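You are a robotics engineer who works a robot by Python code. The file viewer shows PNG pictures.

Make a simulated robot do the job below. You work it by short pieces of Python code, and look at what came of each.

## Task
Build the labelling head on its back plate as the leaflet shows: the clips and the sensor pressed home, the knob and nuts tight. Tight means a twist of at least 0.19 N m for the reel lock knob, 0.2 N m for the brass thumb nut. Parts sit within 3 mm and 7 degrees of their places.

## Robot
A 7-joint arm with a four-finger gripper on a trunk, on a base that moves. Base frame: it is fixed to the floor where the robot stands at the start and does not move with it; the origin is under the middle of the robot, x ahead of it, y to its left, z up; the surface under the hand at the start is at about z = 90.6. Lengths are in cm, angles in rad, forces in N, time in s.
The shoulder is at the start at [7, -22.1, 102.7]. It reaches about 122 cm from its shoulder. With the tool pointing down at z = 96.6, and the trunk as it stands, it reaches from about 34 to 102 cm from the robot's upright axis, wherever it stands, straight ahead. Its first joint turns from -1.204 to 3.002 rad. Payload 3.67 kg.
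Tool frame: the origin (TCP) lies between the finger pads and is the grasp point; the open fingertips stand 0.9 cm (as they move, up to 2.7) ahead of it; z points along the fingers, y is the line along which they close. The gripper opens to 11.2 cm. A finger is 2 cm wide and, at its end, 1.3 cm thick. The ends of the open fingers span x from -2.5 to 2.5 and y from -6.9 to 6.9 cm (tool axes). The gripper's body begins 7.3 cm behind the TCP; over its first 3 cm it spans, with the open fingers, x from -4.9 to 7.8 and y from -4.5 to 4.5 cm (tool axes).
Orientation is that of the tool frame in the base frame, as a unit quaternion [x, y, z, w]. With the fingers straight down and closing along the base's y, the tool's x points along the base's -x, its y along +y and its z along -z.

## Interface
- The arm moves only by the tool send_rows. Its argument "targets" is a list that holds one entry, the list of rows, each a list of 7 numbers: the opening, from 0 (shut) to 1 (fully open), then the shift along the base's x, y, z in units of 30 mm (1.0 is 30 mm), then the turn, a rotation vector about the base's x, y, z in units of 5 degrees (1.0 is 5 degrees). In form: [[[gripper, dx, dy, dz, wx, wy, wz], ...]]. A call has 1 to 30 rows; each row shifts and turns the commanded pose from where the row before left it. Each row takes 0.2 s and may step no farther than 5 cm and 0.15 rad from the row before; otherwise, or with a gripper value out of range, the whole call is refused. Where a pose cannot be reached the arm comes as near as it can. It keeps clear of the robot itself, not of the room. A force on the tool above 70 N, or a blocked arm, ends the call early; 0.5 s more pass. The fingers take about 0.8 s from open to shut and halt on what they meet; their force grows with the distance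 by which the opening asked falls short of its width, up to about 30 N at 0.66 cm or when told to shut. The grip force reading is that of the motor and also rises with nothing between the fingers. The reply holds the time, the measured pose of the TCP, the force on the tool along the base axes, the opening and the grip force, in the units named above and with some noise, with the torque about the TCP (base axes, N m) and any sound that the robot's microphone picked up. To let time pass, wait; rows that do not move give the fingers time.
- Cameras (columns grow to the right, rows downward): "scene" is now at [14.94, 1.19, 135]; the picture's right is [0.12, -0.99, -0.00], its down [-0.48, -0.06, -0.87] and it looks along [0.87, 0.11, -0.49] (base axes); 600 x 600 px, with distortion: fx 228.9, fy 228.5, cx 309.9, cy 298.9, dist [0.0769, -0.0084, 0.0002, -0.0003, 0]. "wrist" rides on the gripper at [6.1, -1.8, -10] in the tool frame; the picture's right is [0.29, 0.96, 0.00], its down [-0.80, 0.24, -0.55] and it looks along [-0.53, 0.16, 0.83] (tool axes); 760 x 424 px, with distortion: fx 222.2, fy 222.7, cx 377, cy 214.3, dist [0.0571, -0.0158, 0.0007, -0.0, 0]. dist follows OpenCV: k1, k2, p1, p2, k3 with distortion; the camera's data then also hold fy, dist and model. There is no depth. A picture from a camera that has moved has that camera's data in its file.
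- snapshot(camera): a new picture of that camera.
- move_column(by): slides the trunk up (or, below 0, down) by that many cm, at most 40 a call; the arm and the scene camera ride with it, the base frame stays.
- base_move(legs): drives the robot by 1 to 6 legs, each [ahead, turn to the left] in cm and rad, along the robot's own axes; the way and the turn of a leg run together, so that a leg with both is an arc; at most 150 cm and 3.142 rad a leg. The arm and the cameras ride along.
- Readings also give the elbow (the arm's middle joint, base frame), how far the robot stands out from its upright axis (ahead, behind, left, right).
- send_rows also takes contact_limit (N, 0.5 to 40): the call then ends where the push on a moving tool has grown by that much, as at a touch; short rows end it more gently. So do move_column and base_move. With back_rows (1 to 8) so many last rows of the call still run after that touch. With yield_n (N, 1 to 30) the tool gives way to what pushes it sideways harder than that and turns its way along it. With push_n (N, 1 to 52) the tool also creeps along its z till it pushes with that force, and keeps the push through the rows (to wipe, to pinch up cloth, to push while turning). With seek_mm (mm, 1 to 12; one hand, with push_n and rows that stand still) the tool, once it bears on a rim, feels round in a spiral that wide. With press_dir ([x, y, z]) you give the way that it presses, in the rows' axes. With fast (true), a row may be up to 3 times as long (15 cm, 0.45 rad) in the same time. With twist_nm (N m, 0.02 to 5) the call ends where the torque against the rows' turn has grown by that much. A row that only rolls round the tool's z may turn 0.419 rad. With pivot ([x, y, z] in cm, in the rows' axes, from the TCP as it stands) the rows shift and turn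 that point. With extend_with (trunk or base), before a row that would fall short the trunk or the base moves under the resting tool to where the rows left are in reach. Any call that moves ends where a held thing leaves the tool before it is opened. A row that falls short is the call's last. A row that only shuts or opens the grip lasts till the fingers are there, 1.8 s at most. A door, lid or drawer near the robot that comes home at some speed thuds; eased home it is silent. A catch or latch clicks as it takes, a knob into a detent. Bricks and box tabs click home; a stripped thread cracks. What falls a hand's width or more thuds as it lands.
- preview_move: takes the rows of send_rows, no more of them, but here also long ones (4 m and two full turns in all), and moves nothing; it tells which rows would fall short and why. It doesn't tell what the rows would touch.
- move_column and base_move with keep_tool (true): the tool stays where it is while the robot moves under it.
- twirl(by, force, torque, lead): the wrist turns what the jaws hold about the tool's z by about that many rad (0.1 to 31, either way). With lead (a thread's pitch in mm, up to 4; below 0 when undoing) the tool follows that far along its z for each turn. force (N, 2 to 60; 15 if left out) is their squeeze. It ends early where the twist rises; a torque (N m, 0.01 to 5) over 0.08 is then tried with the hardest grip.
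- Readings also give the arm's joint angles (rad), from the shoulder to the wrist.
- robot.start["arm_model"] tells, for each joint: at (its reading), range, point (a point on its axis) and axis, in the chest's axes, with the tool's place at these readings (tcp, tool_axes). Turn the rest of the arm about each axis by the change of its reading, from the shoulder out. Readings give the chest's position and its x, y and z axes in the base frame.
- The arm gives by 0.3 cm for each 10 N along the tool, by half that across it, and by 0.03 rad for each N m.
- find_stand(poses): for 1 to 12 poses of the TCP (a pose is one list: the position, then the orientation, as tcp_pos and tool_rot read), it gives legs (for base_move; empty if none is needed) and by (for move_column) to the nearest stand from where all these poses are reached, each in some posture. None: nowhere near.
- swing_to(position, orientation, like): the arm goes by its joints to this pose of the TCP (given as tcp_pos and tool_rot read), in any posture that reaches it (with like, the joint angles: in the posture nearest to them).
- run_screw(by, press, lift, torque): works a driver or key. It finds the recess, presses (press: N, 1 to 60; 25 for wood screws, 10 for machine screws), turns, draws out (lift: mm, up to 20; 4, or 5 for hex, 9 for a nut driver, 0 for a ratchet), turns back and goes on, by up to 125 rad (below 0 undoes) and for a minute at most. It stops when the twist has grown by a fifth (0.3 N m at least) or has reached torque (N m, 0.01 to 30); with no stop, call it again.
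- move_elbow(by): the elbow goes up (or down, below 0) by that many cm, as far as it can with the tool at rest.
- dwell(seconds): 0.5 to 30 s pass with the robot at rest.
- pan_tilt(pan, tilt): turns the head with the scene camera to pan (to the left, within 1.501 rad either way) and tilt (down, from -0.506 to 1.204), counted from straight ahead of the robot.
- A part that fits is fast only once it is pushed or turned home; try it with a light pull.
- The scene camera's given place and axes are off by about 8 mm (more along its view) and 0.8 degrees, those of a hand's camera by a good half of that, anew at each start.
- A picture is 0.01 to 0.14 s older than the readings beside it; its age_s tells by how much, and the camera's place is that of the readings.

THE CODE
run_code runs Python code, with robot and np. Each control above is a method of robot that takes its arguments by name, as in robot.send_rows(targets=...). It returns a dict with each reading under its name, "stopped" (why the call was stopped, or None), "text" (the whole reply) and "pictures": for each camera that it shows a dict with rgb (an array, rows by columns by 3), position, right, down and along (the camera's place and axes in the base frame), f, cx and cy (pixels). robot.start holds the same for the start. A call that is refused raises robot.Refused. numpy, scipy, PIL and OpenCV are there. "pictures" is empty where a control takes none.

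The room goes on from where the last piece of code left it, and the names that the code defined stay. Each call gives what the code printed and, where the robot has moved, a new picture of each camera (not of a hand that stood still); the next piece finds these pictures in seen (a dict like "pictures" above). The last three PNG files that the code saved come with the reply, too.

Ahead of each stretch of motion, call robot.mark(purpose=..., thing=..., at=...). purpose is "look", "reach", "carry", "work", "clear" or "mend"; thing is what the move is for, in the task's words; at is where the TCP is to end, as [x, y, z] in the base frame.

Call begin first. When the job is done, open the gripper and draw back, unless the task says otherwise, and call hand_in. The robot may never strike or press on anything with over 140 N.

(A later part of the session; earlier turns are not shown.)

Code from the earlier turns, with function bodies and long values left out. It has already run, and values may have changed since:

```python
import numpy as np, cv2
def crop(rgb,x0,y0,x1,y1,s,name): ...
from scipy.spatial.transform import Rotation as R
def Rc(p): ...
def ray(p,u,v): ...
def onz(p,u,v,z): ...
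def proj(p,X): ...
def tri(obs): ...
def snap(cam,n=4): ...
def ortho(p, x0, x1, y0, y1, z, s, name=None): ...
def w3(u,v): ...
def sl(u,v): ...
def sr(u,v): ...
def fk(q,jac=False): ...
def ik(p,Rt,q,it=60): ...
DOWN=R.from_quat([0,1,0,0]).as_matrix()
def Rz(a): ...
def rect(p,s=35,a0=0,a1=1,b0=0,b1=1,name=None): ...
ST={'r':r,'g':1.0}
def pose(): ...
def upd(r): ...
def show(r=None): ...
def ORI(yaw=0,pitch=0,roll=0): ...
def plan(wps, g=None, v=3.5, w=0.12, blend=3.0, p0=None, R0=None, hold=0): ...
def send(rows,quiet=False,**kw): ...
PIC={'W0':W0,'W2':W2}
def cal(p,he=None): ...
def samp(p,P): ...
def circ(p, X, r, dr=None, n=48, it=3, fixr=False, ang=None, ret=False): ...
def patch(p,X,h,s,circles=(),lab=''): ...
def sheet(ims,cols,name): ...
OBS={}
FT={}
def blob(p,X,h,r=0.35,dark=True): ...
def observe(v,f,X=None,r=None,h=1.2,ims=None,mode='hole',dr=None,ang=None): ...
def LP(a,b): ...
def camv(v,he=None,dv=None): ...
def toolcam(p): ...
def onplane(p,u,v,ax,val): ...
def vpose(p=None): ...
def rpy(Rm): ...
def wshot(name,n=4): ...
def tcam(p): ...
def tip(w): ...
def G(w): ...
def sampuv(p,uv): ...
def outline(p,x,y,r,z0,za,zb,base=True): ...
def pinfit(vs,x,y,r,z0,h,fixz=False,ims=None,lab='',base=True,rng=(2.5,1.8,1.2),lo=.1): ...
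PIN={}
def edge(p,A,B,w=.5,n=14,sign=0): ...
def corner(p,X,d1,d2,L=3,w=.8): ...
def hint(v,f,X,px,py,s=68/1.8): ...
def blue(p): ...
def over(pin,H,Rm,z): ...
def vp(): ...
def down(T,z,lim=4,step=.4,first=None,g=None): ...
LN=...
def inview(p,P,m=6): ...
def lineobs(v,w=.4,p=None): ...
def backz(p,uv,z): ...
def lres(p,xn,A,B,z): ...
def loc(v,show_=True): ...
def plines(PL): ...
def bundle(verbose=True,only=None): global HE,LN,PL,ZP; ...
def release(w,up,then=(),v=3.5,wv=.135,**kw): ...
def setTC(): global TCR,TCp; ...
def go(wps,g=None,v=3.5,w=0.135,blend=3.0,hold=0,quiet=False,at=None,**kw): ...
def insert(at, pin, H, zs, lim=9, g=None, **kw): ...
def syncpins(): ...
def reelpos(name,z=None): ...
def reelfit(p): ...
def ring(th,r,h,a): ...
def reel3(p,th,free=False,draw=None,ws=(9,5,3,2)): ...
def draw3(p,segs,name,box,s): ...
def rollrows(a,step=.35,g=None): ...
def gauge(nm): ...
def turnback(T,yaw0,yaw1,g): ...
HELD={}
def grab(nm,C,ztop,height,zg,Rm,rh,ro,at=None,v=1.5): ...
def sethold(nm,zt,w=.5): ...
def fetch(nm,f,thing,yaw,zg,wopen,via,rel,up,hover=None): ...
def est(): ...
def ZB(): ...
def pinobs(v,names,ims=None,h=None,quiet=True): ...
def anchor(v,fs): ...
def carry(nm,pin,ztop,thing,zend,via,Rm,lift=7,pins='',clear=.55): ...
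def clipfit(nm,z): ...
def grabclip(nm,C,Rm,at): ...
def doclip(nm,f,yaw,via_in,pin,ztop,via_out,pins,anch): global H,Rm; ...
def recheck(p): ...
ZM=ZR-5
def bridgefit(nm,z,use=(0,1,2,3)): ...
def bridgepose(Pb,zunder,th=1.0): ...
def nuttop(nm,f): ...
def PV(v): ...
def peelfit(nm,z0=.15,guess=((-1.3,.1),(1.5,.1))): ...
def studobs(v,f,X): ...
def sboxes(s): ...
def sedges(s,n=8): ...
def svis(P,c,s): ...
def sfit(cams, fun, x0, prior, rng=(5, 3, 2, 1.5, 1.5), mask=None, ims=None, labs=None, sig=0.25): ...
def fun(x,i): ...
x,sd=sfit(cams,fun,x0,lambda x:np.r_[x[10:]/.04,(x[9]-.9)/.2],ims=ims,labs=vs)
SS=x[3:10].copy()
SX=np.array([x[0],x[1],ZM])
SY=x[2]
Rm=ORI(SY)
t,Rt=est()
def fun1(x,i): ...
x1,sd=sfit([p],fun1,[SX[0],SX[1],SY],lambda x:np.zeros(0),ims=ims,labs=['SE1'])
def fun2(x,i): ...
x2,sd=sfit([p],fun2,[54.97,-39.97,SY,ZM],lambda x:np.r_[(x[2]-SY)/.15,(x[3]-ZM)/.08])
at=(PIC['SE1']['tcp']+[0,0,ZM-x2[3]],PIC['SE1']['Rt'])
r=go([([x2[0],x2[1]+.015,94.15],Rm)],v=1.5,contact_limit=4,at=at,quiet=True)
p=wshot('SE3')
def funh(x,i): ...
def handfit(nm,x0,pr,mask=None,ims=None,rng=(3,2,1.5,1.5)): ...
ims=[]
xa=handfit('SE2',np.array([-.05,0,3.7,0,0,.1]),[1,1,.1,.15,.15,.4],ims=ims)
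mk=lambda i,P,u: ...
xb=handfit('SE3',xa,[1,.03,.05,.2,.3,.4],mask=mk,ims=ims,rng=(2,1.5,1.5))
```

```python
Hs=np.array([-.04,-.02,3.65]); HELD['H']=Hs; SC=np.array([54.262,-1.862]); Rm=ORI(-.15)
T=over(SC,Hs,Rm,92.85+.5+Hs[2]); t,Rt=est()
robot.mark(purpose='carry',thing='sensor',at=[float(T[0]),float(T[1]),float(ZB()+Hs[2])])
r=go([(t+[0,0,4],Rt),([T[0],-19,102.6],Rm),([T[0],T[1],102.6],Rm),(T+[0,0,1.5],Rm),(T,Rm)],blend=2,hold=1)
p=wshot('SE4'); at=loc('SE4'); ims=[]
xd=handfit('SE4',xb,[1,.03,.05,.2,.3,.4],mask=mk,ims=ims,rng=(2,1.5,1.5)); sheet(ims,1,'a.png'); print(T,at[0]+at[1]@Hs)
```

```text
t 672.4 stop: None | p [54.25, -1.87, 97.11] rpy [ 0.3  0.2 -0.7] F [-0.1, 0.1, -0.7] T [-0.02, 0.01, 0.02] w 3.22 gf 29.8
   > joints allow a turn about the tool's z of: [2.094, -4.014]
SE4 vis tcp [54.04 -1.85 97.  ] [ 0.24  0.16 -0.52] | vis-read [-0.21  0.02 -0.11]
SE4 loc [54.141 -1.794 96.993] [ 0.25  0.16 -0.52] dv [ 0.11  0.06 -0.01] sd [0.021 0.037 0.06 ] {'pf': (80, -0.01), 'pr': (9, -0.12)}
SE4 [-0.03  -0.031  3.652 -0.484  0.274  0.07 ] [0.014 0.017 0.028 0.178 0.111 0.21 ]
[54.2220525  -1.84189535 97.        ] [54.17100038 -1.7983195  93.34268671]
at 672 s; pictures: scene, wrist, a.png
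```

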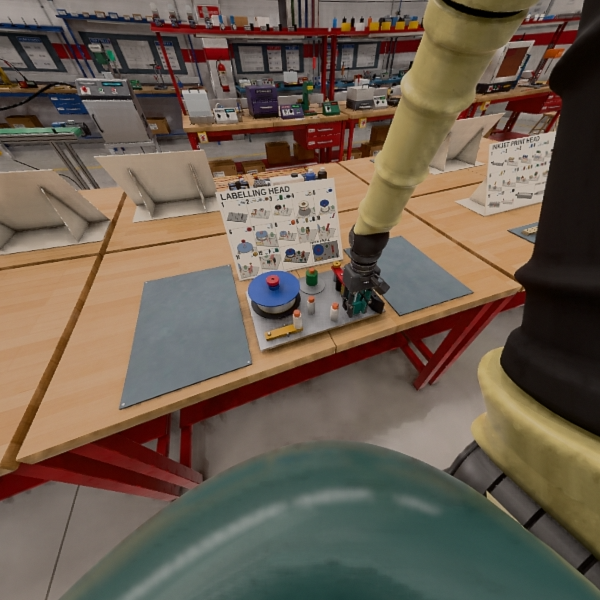

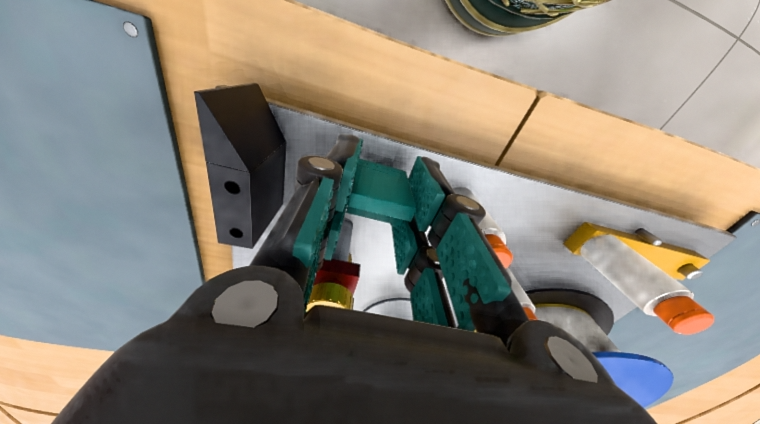

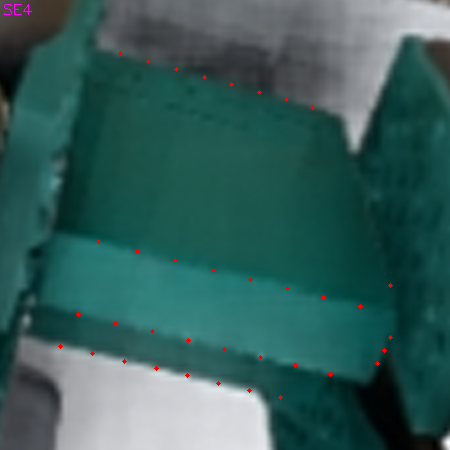

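```python
q=camv('SE4'); ims=[]
for nm,X in(('pA',[57.556,-8.87,97.34]),('pB',[54.756,-8.87,97.34])):
    c=circ(q,blob(q,X,.55,.34),.345,dr=.12); print(nm,(c[0]-X).round(3),c[1]); ims.append(patch(q,X,1,68,[(c[0],c[1])],nm))
    FT[nm]=(np.array(X),.34); OBS['SE4',nm]=proj(q,c[0])[0]; OBS['_',nm]=None
for nm in('pivot','stopB'):
    X=FT[nm][0]; ims.append(patch(q,X,1.2,57,[(X,PIN[nm][2])],nm))
print(LN.keys(),{k:len(v) for k,v in lineobs('SE4',.3).items()})
at=loc('SE4'); print(at[0]+at[1]@Hs); q=camv('SE4')
for nm in('pA','pB'): print(nm,(proj(q,FT[nm][0])[0]-OBS['SE4',nm]).round(2))
for nm in('pivot','stopB'):
    X=FT[nm][0]; ims.append(patch(q,X,1.2,57,[(X,PIN[nm][2])],nm))
sheet(ims,6,'a.png')
```

```text
pA [-0.002  0.109  0.   ] 0.3295457443525211
pB [0.006 0.089 0.   ] 0.33792943147935445
dict_keys(['pf', 'pl', 'pb', 'pr']) {'pf': 85, 'pr': 8}
SE4 loc [54.151 -1.876 96.974] [ 0.34  0.2  -0.47] dv [ 0.12 -0.02 -0.03] sd [0.02  0.022 0.034] {'pf': (80, -0.1), 'pr': (8, -0.55)}
[54.17811074 -1.87497741 93.32379052]
pA [-0.92  0.06]
pB [-0.54 -0.15]
at 672 s; pictures: a.png
```

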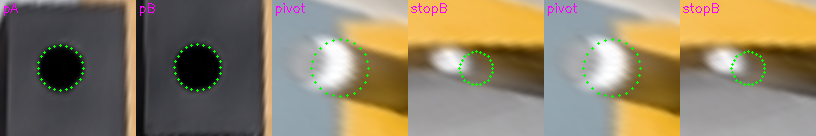

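```python
at=(at[0]+[0,.01,0],at[1])
r=insert(at,SC,Hs,[(92.1,.1)],lim=5); print(r['text'][-250:])
p=wshot('SE5'); q=camv('SE5')
for nm in('pA','pB'):
    c=circ(q,blob(q,FT[nm][0],.55,.34),.345,dr=.12); FT[nm][0][1]=-8.85; OBS['SE5',nm]=proj(q,c[0])[0]
at=loc('SE5'); print(at[0]+at[1]@Hs)
xd=handfit('SE5',xb,[1,.03,.05,.2,.3,.4],mask=mk,rng=(2,1.5,1.5))
```

```text
corr [0.084 0.003] under 93.32
t 675.0 stop: stopped in row 11: the force on the tool changed by as much as was asked; the commanded pose now lies on the row's line, as far along as the tool got | p [54.39, -1.84, 96.57] rpy [ 0.3  0.2 -0.7] F [-0.2, 0.3, 0.4] T [-0.01, -0.01, -0.02] w 3.22 gf 29.7
   > joints allow a turn about the tool's z of: [2.094, -4.014]
   > stopped in row 11: the force on the tool changed by as much as was asked; the commanded pose now lies on the row's line, as far along as the tool got
underside now [54.27 -1.85 92.79]
s: [[1.0, -0.0072, 0.0], [0.0072, 1.0, 0.0003], [0.0, -0.0003, 1.0]]
head pan, tilt: [-0.351, 0.799]
stopped in row 11: the force on the tool changed by as much as was asked; the commanded pose now lies on the row's line, as far along as the tool got
SE5 vis tcp [54.25 -1.84 96.41] [ 0.3   0.23 -0.52] | vis-read [-0.14 -0.   -0.16]
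SE5 loc [54.325 -1.911 96.47 ] [ 0.31  0.22 -0.5 ] dv [ 0.07 -0.07  0.06] sd [0.018 0.02  0.032] {'pf': (84, -0.01), 'pr': (7, -0.1)}
[54.35075208 -1.91079563 92.81971278]
SE5 [-0.036 -0.031  3.654 -0.498  0.221  0.214] [0.015 0.017 0.027 0.178 0.11  0.209]
at 675 s; pictures: scene, wrist
```

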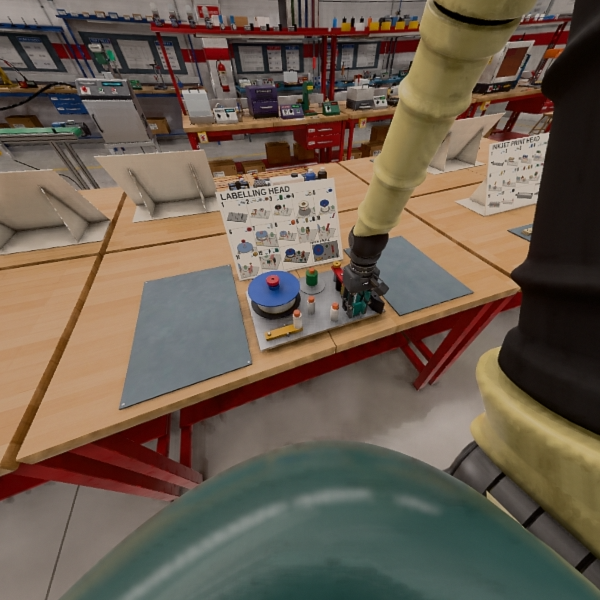

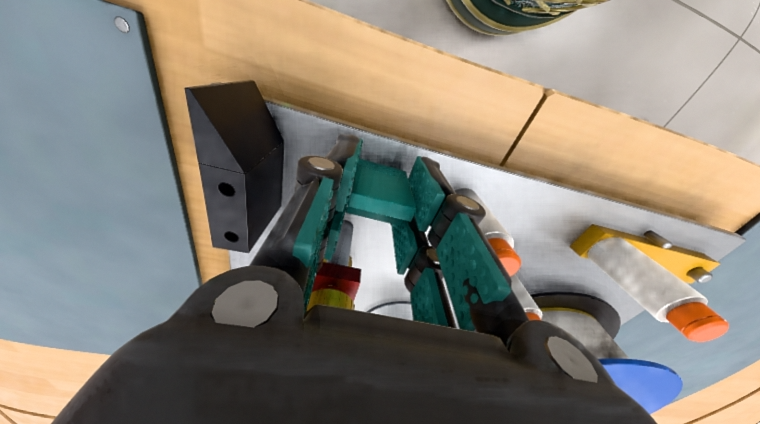

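```python
r=send([[0,-.08/3,.035/3,0,0,0,0],[0,0,0,0,0,0,0]]+[[0,0,0,-.08/3,0,0,0]]*8,contact_limit=5)
def where(nm):
    global at
    wshot(nm); q=camv(nm)
    for f in('pA','pB'):
        c=circ(q,blob(q,FT[f][0],.55,.34),.345,dr=.12); OBS[nm,f]=proj(q,c[0])[0]
    at=loc(nm); xd=handfit(nm,xb,[1,.03,.1,.2,.5,.4],mask=mk,rng=(2,1.5,1.5)); print('underside',(at[0]+at[1]@Hs).round(3),(at[0]+at[1]@xd[:3]).round(3))
where('SE6')
```

```text
t 676.6 stop: stopped in row 5: the force on the tool changed by as much as was asked; the commanded pose now lies on the row's line, as far along as the tool got | p [54.29, -1.79, 96.55] rpy [ 0.3  0.2 -0.7] F [-0.5, 0.5, 1.6] T [0.0, -0.01, -0.04] w 3.22 gf 29.8
   > joints allow a turn about the tool's z of: [2.094, -4.014]
   > stopped in row 5: the force on the tool changed by as much as was asked; the commanded pose now lies on the row's line, as far along as the tool got
SE6 vis tcp [54.21 -1.85 96.45] [ 0.16  0.14 -0.6 ] | vis-read [-0.08 -0.06 -0.1 ]
SE6 loc [54.203 -1.841 96.454] [ 0.21  0.17 -0.51] dv [-0.01  0.    0.  ] sd [0.019 0.02  0.032] {'pf': (84, 0.03), 'pr': (6, -0.27)}
SE6 [-0.043 -0.023  3.683 -0.509  0.417  0.037] [0.015 0.017 0.031 0.178 0.115 0.208]
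underside [54.232 -1.848 92.803] [54.235 -1.852 92.77 ]
at 677 s; pictures: scene, wrist
```

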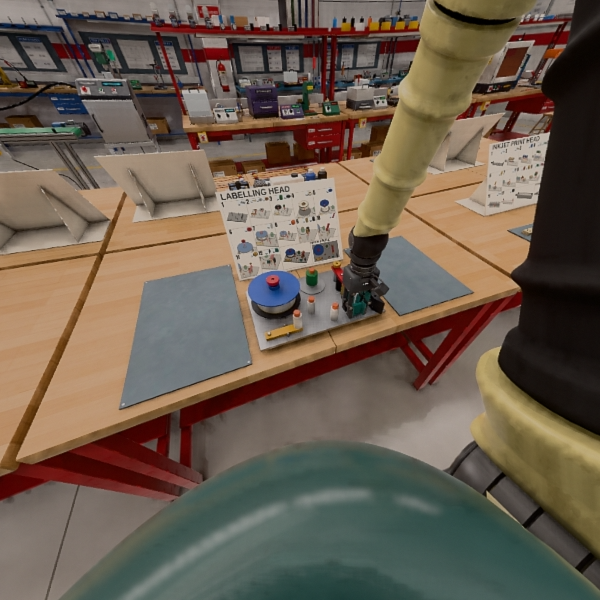

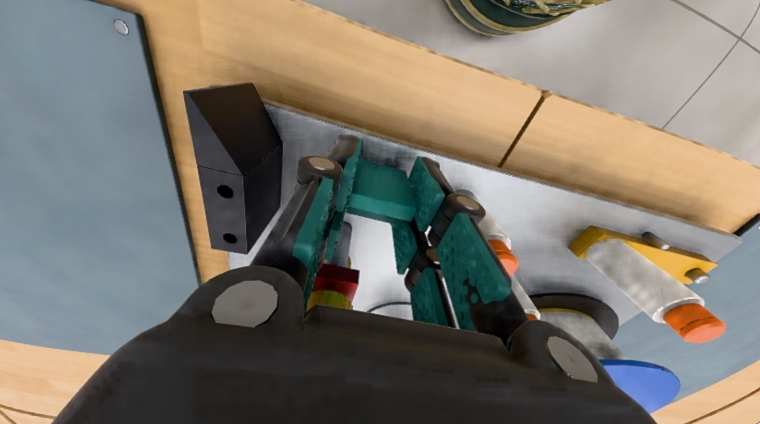

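```python
robot.mark(purpose='work',thing='sensor',at=[54.22,-1.84,95.97])
r=send([[0,0,0,0,0,0,0]]*3,push_n=24,seek_mm=2); print(r['text'][-500:])
where('SE7')
```

```text
t 681.1 stop: stopped in row 3: it sank and bears again, or is held from two sides; the commanded pose is now the measured one | p [54.33, -1.97, 96.05] rpy [ 0.1  0.1 -0.3] F [-2.1, 1.6, 1.1] T [0.01, -0.04, -0.04] w 3.22 gf 29.7
   > mean force: [0.19, -0.32, 8.14]
   > joints allow a turn about the tool's z of: [2.094, -4.014]
   > the tool went since the first touch: [0.03, -0.22, -0.49]
   > heard: snap
   > stopped in row 3: it sank and bears again, or is held from two sides; the commanded pose is now the measured one
about the tool's z of: [2.094, -4.014]
the tool went since the first touch: [0.03, -0.22, -0.49]
trunk travel left (down, up): [-62.9, 21.1]
robot x, y, heading: [1.48, 29.43, -0.012]
stands out: [58.8, 28.0, 30.0, 36.6]
chest position: [1.52, 29.89, 118.04]
chest axes: [[1.0, -0.0071, 0.0003], [0.0071, 1.0, 0.0001], [-0.0003, -0.0001, 1.0]]
head pan, tilt: [-0.351, 0.799]
heard: snap
stopped in row 3: it sank and bears again, or is held from two sides; the commanded pose is now the measured one
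SE7 vis tcp [54.22 -2.07 96.  ] [-0.02  0.04 -0.41] | vis-read [-0.11 -0.1  -0.05]
SE7 loc [54.21  -2.033 95.987] [-0.03  0.04 -0.39] dv [-0.01  0.03 -0.01] sd [0.021 0.02  0.032] {'pf': (72, 0.07)}
SE7 [-0.059 -0.016  3.702 -0.536  0.409 -0.009] [0.019 0.017 0.033 0.179 0.123 0.21 ]
underside [54.248 -2.056 92.337] [54.266 -2.051 92.286]
at 681 s; pictures: scene, wrist
```

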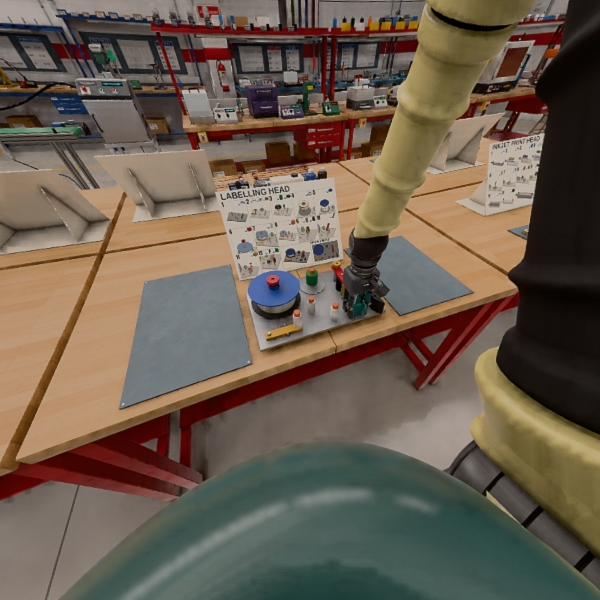

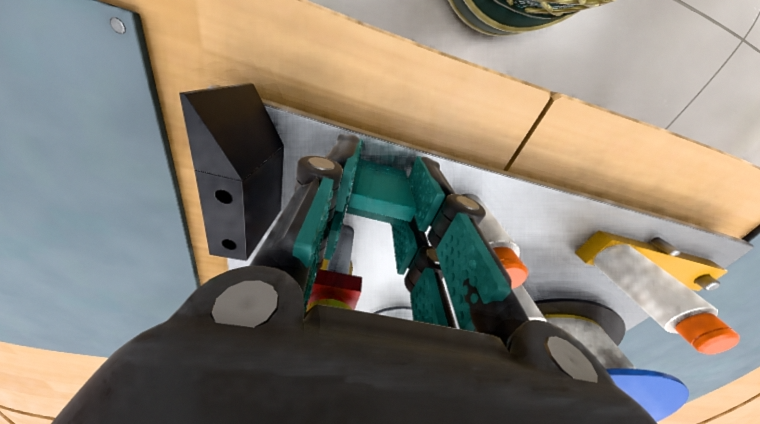

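```python
from scipy import ndimage as ndi
out=[]
for v in('V3','V2','Z6','LB'):
    im=rect(PV(v),100,0.69,0.97,0.73,0.99).astype(float); Rr,Gg,Bb=im[...,0],im[...,1],im[...,2]
    def cen(m,seed):
        lab,n=ndi.label(m); best=None
        for k in range(1,n+1):
            mm=ndi.binary_fill_holes(lab==k)
            if mm.sum()<300: continue
            c=np.array(ndi.center_of_mass(mm))[::-1]; d=np.linalg.norm(c-seed)
            if best is None or d<best[0]: best=(d,c,mm)
        return best[1]
    h,w=Rr.shape; out.append(cv2.resize(im.astype(np.uint8),(w*6//10,h*6//10)))
    sc=np.array([w,h])
    pts={'sens':cen((Gg-Rr)>30,sc*[.73,.83]),'nutF':cen(((Gg-Bb)>35)&(Rr>110),sc*[.77,.68]),'nutB':cen(((Gg-Bb)>35)&(Rr>110),sc*[.77,.27]),
         'g2':cen((Rr-Bb)>55,sc*[.59,.83]),'g1':cen((Rr-Bb)>55,sc*[.46,.66]),'take':cen((Rr-Bb)>55,sc*[.57,.25]),'knob':cen((Rr-Bb)>45,sc*[.26,.36])}
    Wd={'nutF':PIN['postF'][:2],'nutB':PIN['postB'][:2],'g2':PIN['g2'][:2],'g1':PIN['g1'][:2],'take':PIN['take'][:2],'knob':PIN['spindle'][:2]}
    A=np.array([np.r_[pts[k],1] for k in Wd]); B=np.array(list(Wd.values())); M_=np.linalg.lstsq(A,B,rcond=None)[0]
    print(v,'sensor',(np.r_[pts['sens'],1]@M_).round(2),'res',np.abs(A@M_-B).max().round(2))
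sheet(out,2,'a.png')
```

```text
V3 sensor [54.23 -2.07] res 0.04
V2 sensor [54.24 -2.08] res 0.03
Z6 sensor [54.2  -2.08] res 0.06
LB sensor [54.22 -2.12] res 0.04
at 681 s; pictures: a.png
```

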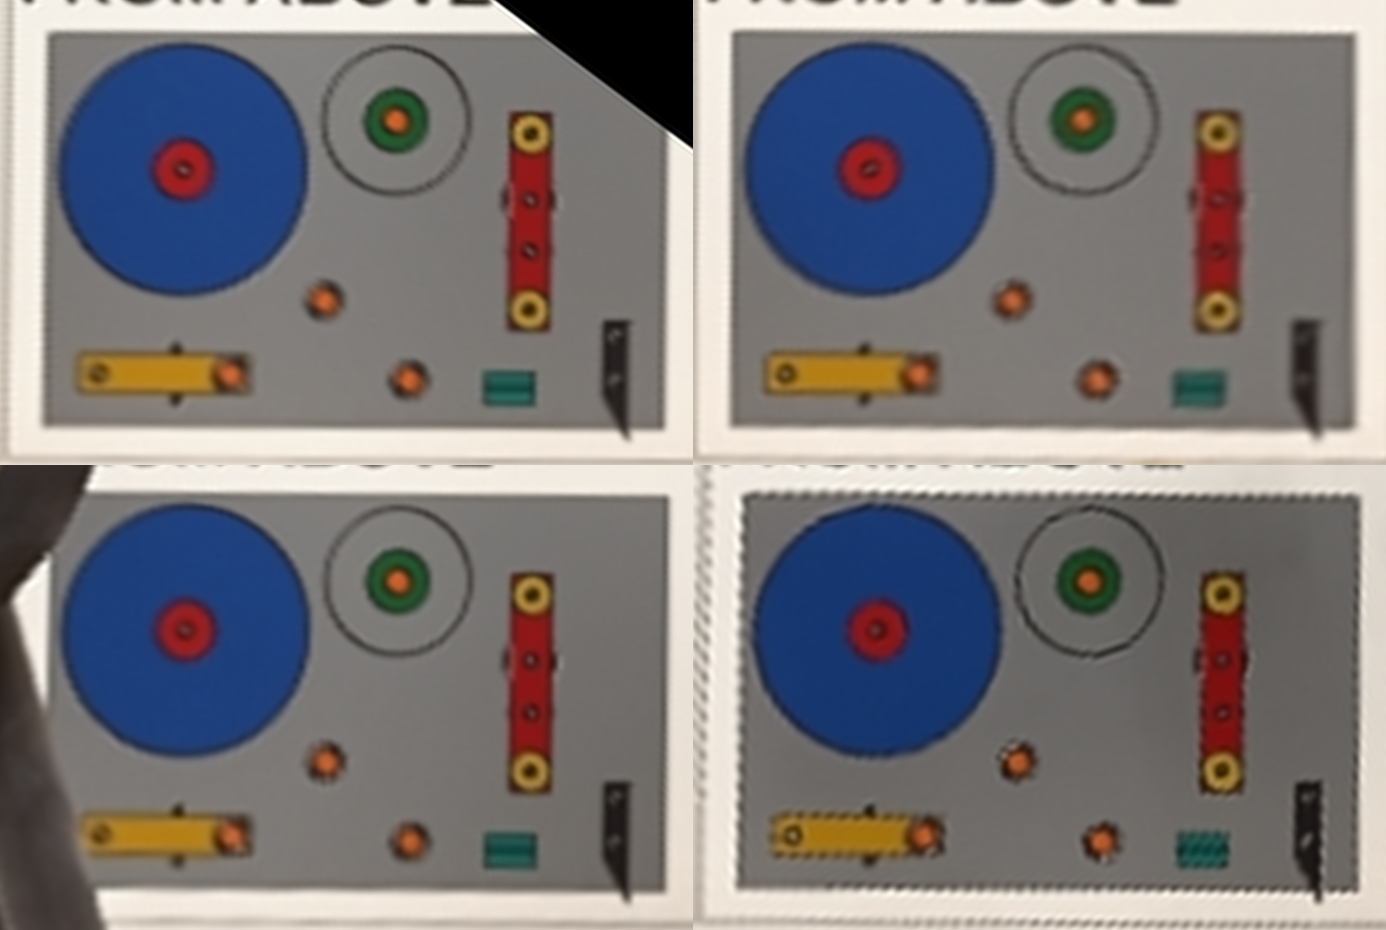

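```python
robot.mark(purpose='clear',thing='sensor',at=[53,2,115])
send([[G(4.1),0,0,0,0,0,0]],quiet=True); t,Rt=est()
r=go([(t+[0,0,9],Rt,G(4.1)),([53,2,115],ORI(0),1.0)],blend=2,hold=2)
p=wshot('END'); at=loc('END'); s=snap('scene',4)
crop(p['rgb'],230,60,620,330,3,'a.png'); crop(s['rgb'],225,240,405,365,7,'b.png')
```

```text
t 684.2 stop: None | p [53.18, 1.52, 113.66] rpy [-0.1  0.   0. ] F [-0.2, -0.3, 0.4] T [-0.02, 0.0, 0.04] w 10.44 gf 0.0
   > out of reach, approached as far as the arm can: row 7 (row 7: the arm would meet the robot's body; short by 0.6 cm and 0.0 rad)
   > joints allow a turn about the tool's z of: [0.0, -2.443]
END vis tcp [ 53.2    1.39 113.47] [-0.14 -0.13  0.06] | vis-read [ 0.02 -0.13 -0.19]
END loc [ 53.22    1.357 113.461] [-0.15 -0.13  0.05] dv [ 0.02 -0.03 -0.01] sd [0.027 0.033 0.024] {'pf': (103, -0.01), 'pl': (20, 0.02), 'pb': (48, -0.05), 'pr': (13, -0.02)}
at 684 s; pictures: scene, wrist, a.png, b.png
```

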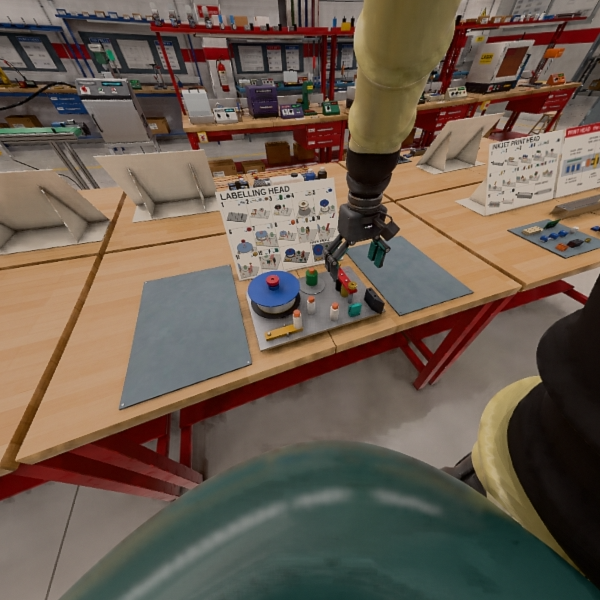

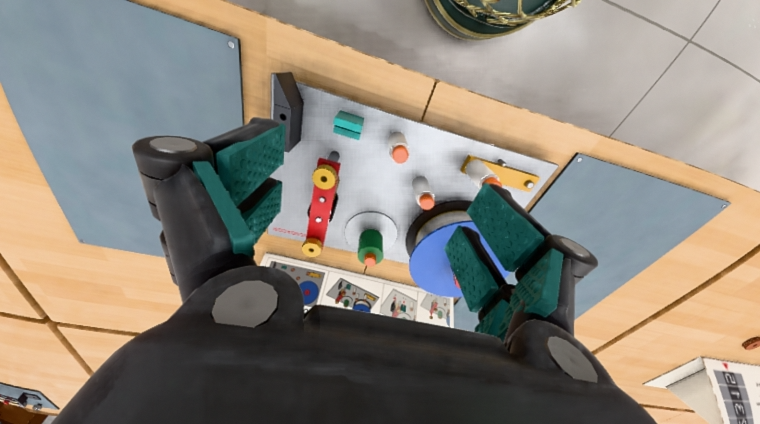

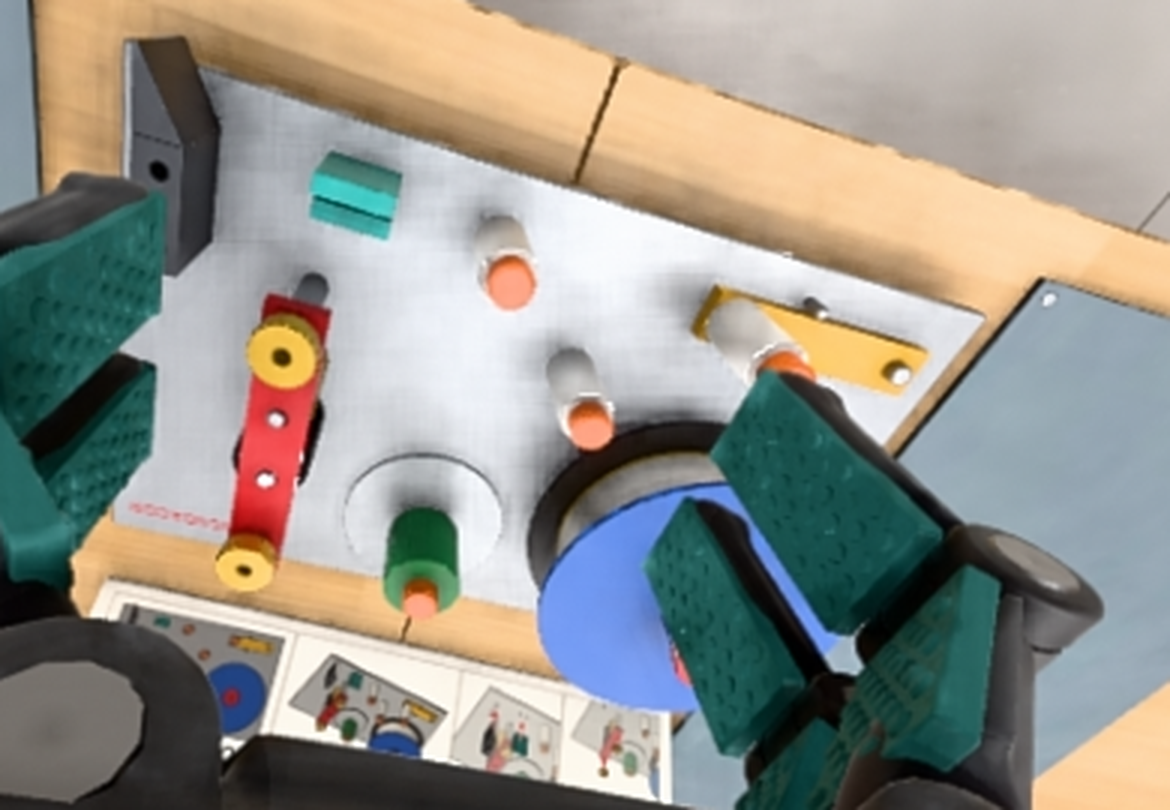

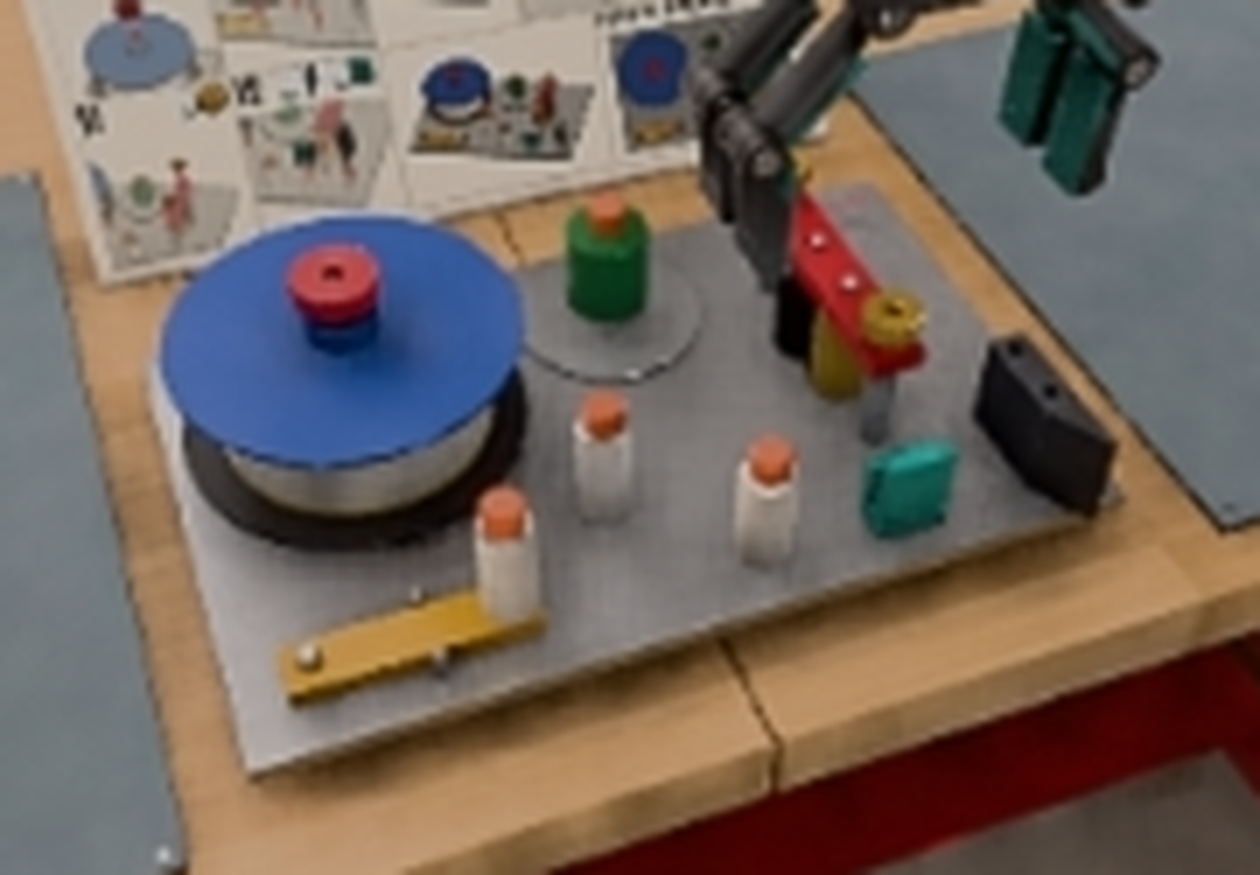

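```python
q=camv('END')
def fun3(x,i): return x[:3],Rz(np.radians(x[3])),SS
ims=[]; xe,sd=sfit([q],fun3,[54.25,-2.06,92.32,0],lambda x:np.r_[(x[0]-54.255)/.05],rng=(2,1.5,1.5),ims=ims,labs=['END']); print('sensor',xe.round(2),sd.round(2))
c=circ(q,blob(q,FT['pB'][0],.55,.34),.345,dr=.12); print('peel hole',c[0].round(2),round(c[1],2))
nuttop('END','t_postF'); nuttop('END','t_postB'); print('plate top',round(ZB(),2), ST['r']['ft_force'], ST['r']['width'])
```

```text
sensor [54.27 -2.09 92.27 -0.14] [0.02 0.   0.07 0.27]
peel hole [54.79 -8.89 97.34] 0.33
END nut top [ 59.261  -3.286 100.214]
END nut top [ 70.471  -3.29  100.202]
plate top 92.32 [-0.2, -0.3, 0.4] 10.44
at 684 s; pictures: none, as the robot has not moved
```

Request:
hand_in()

```text
Handed in.
```

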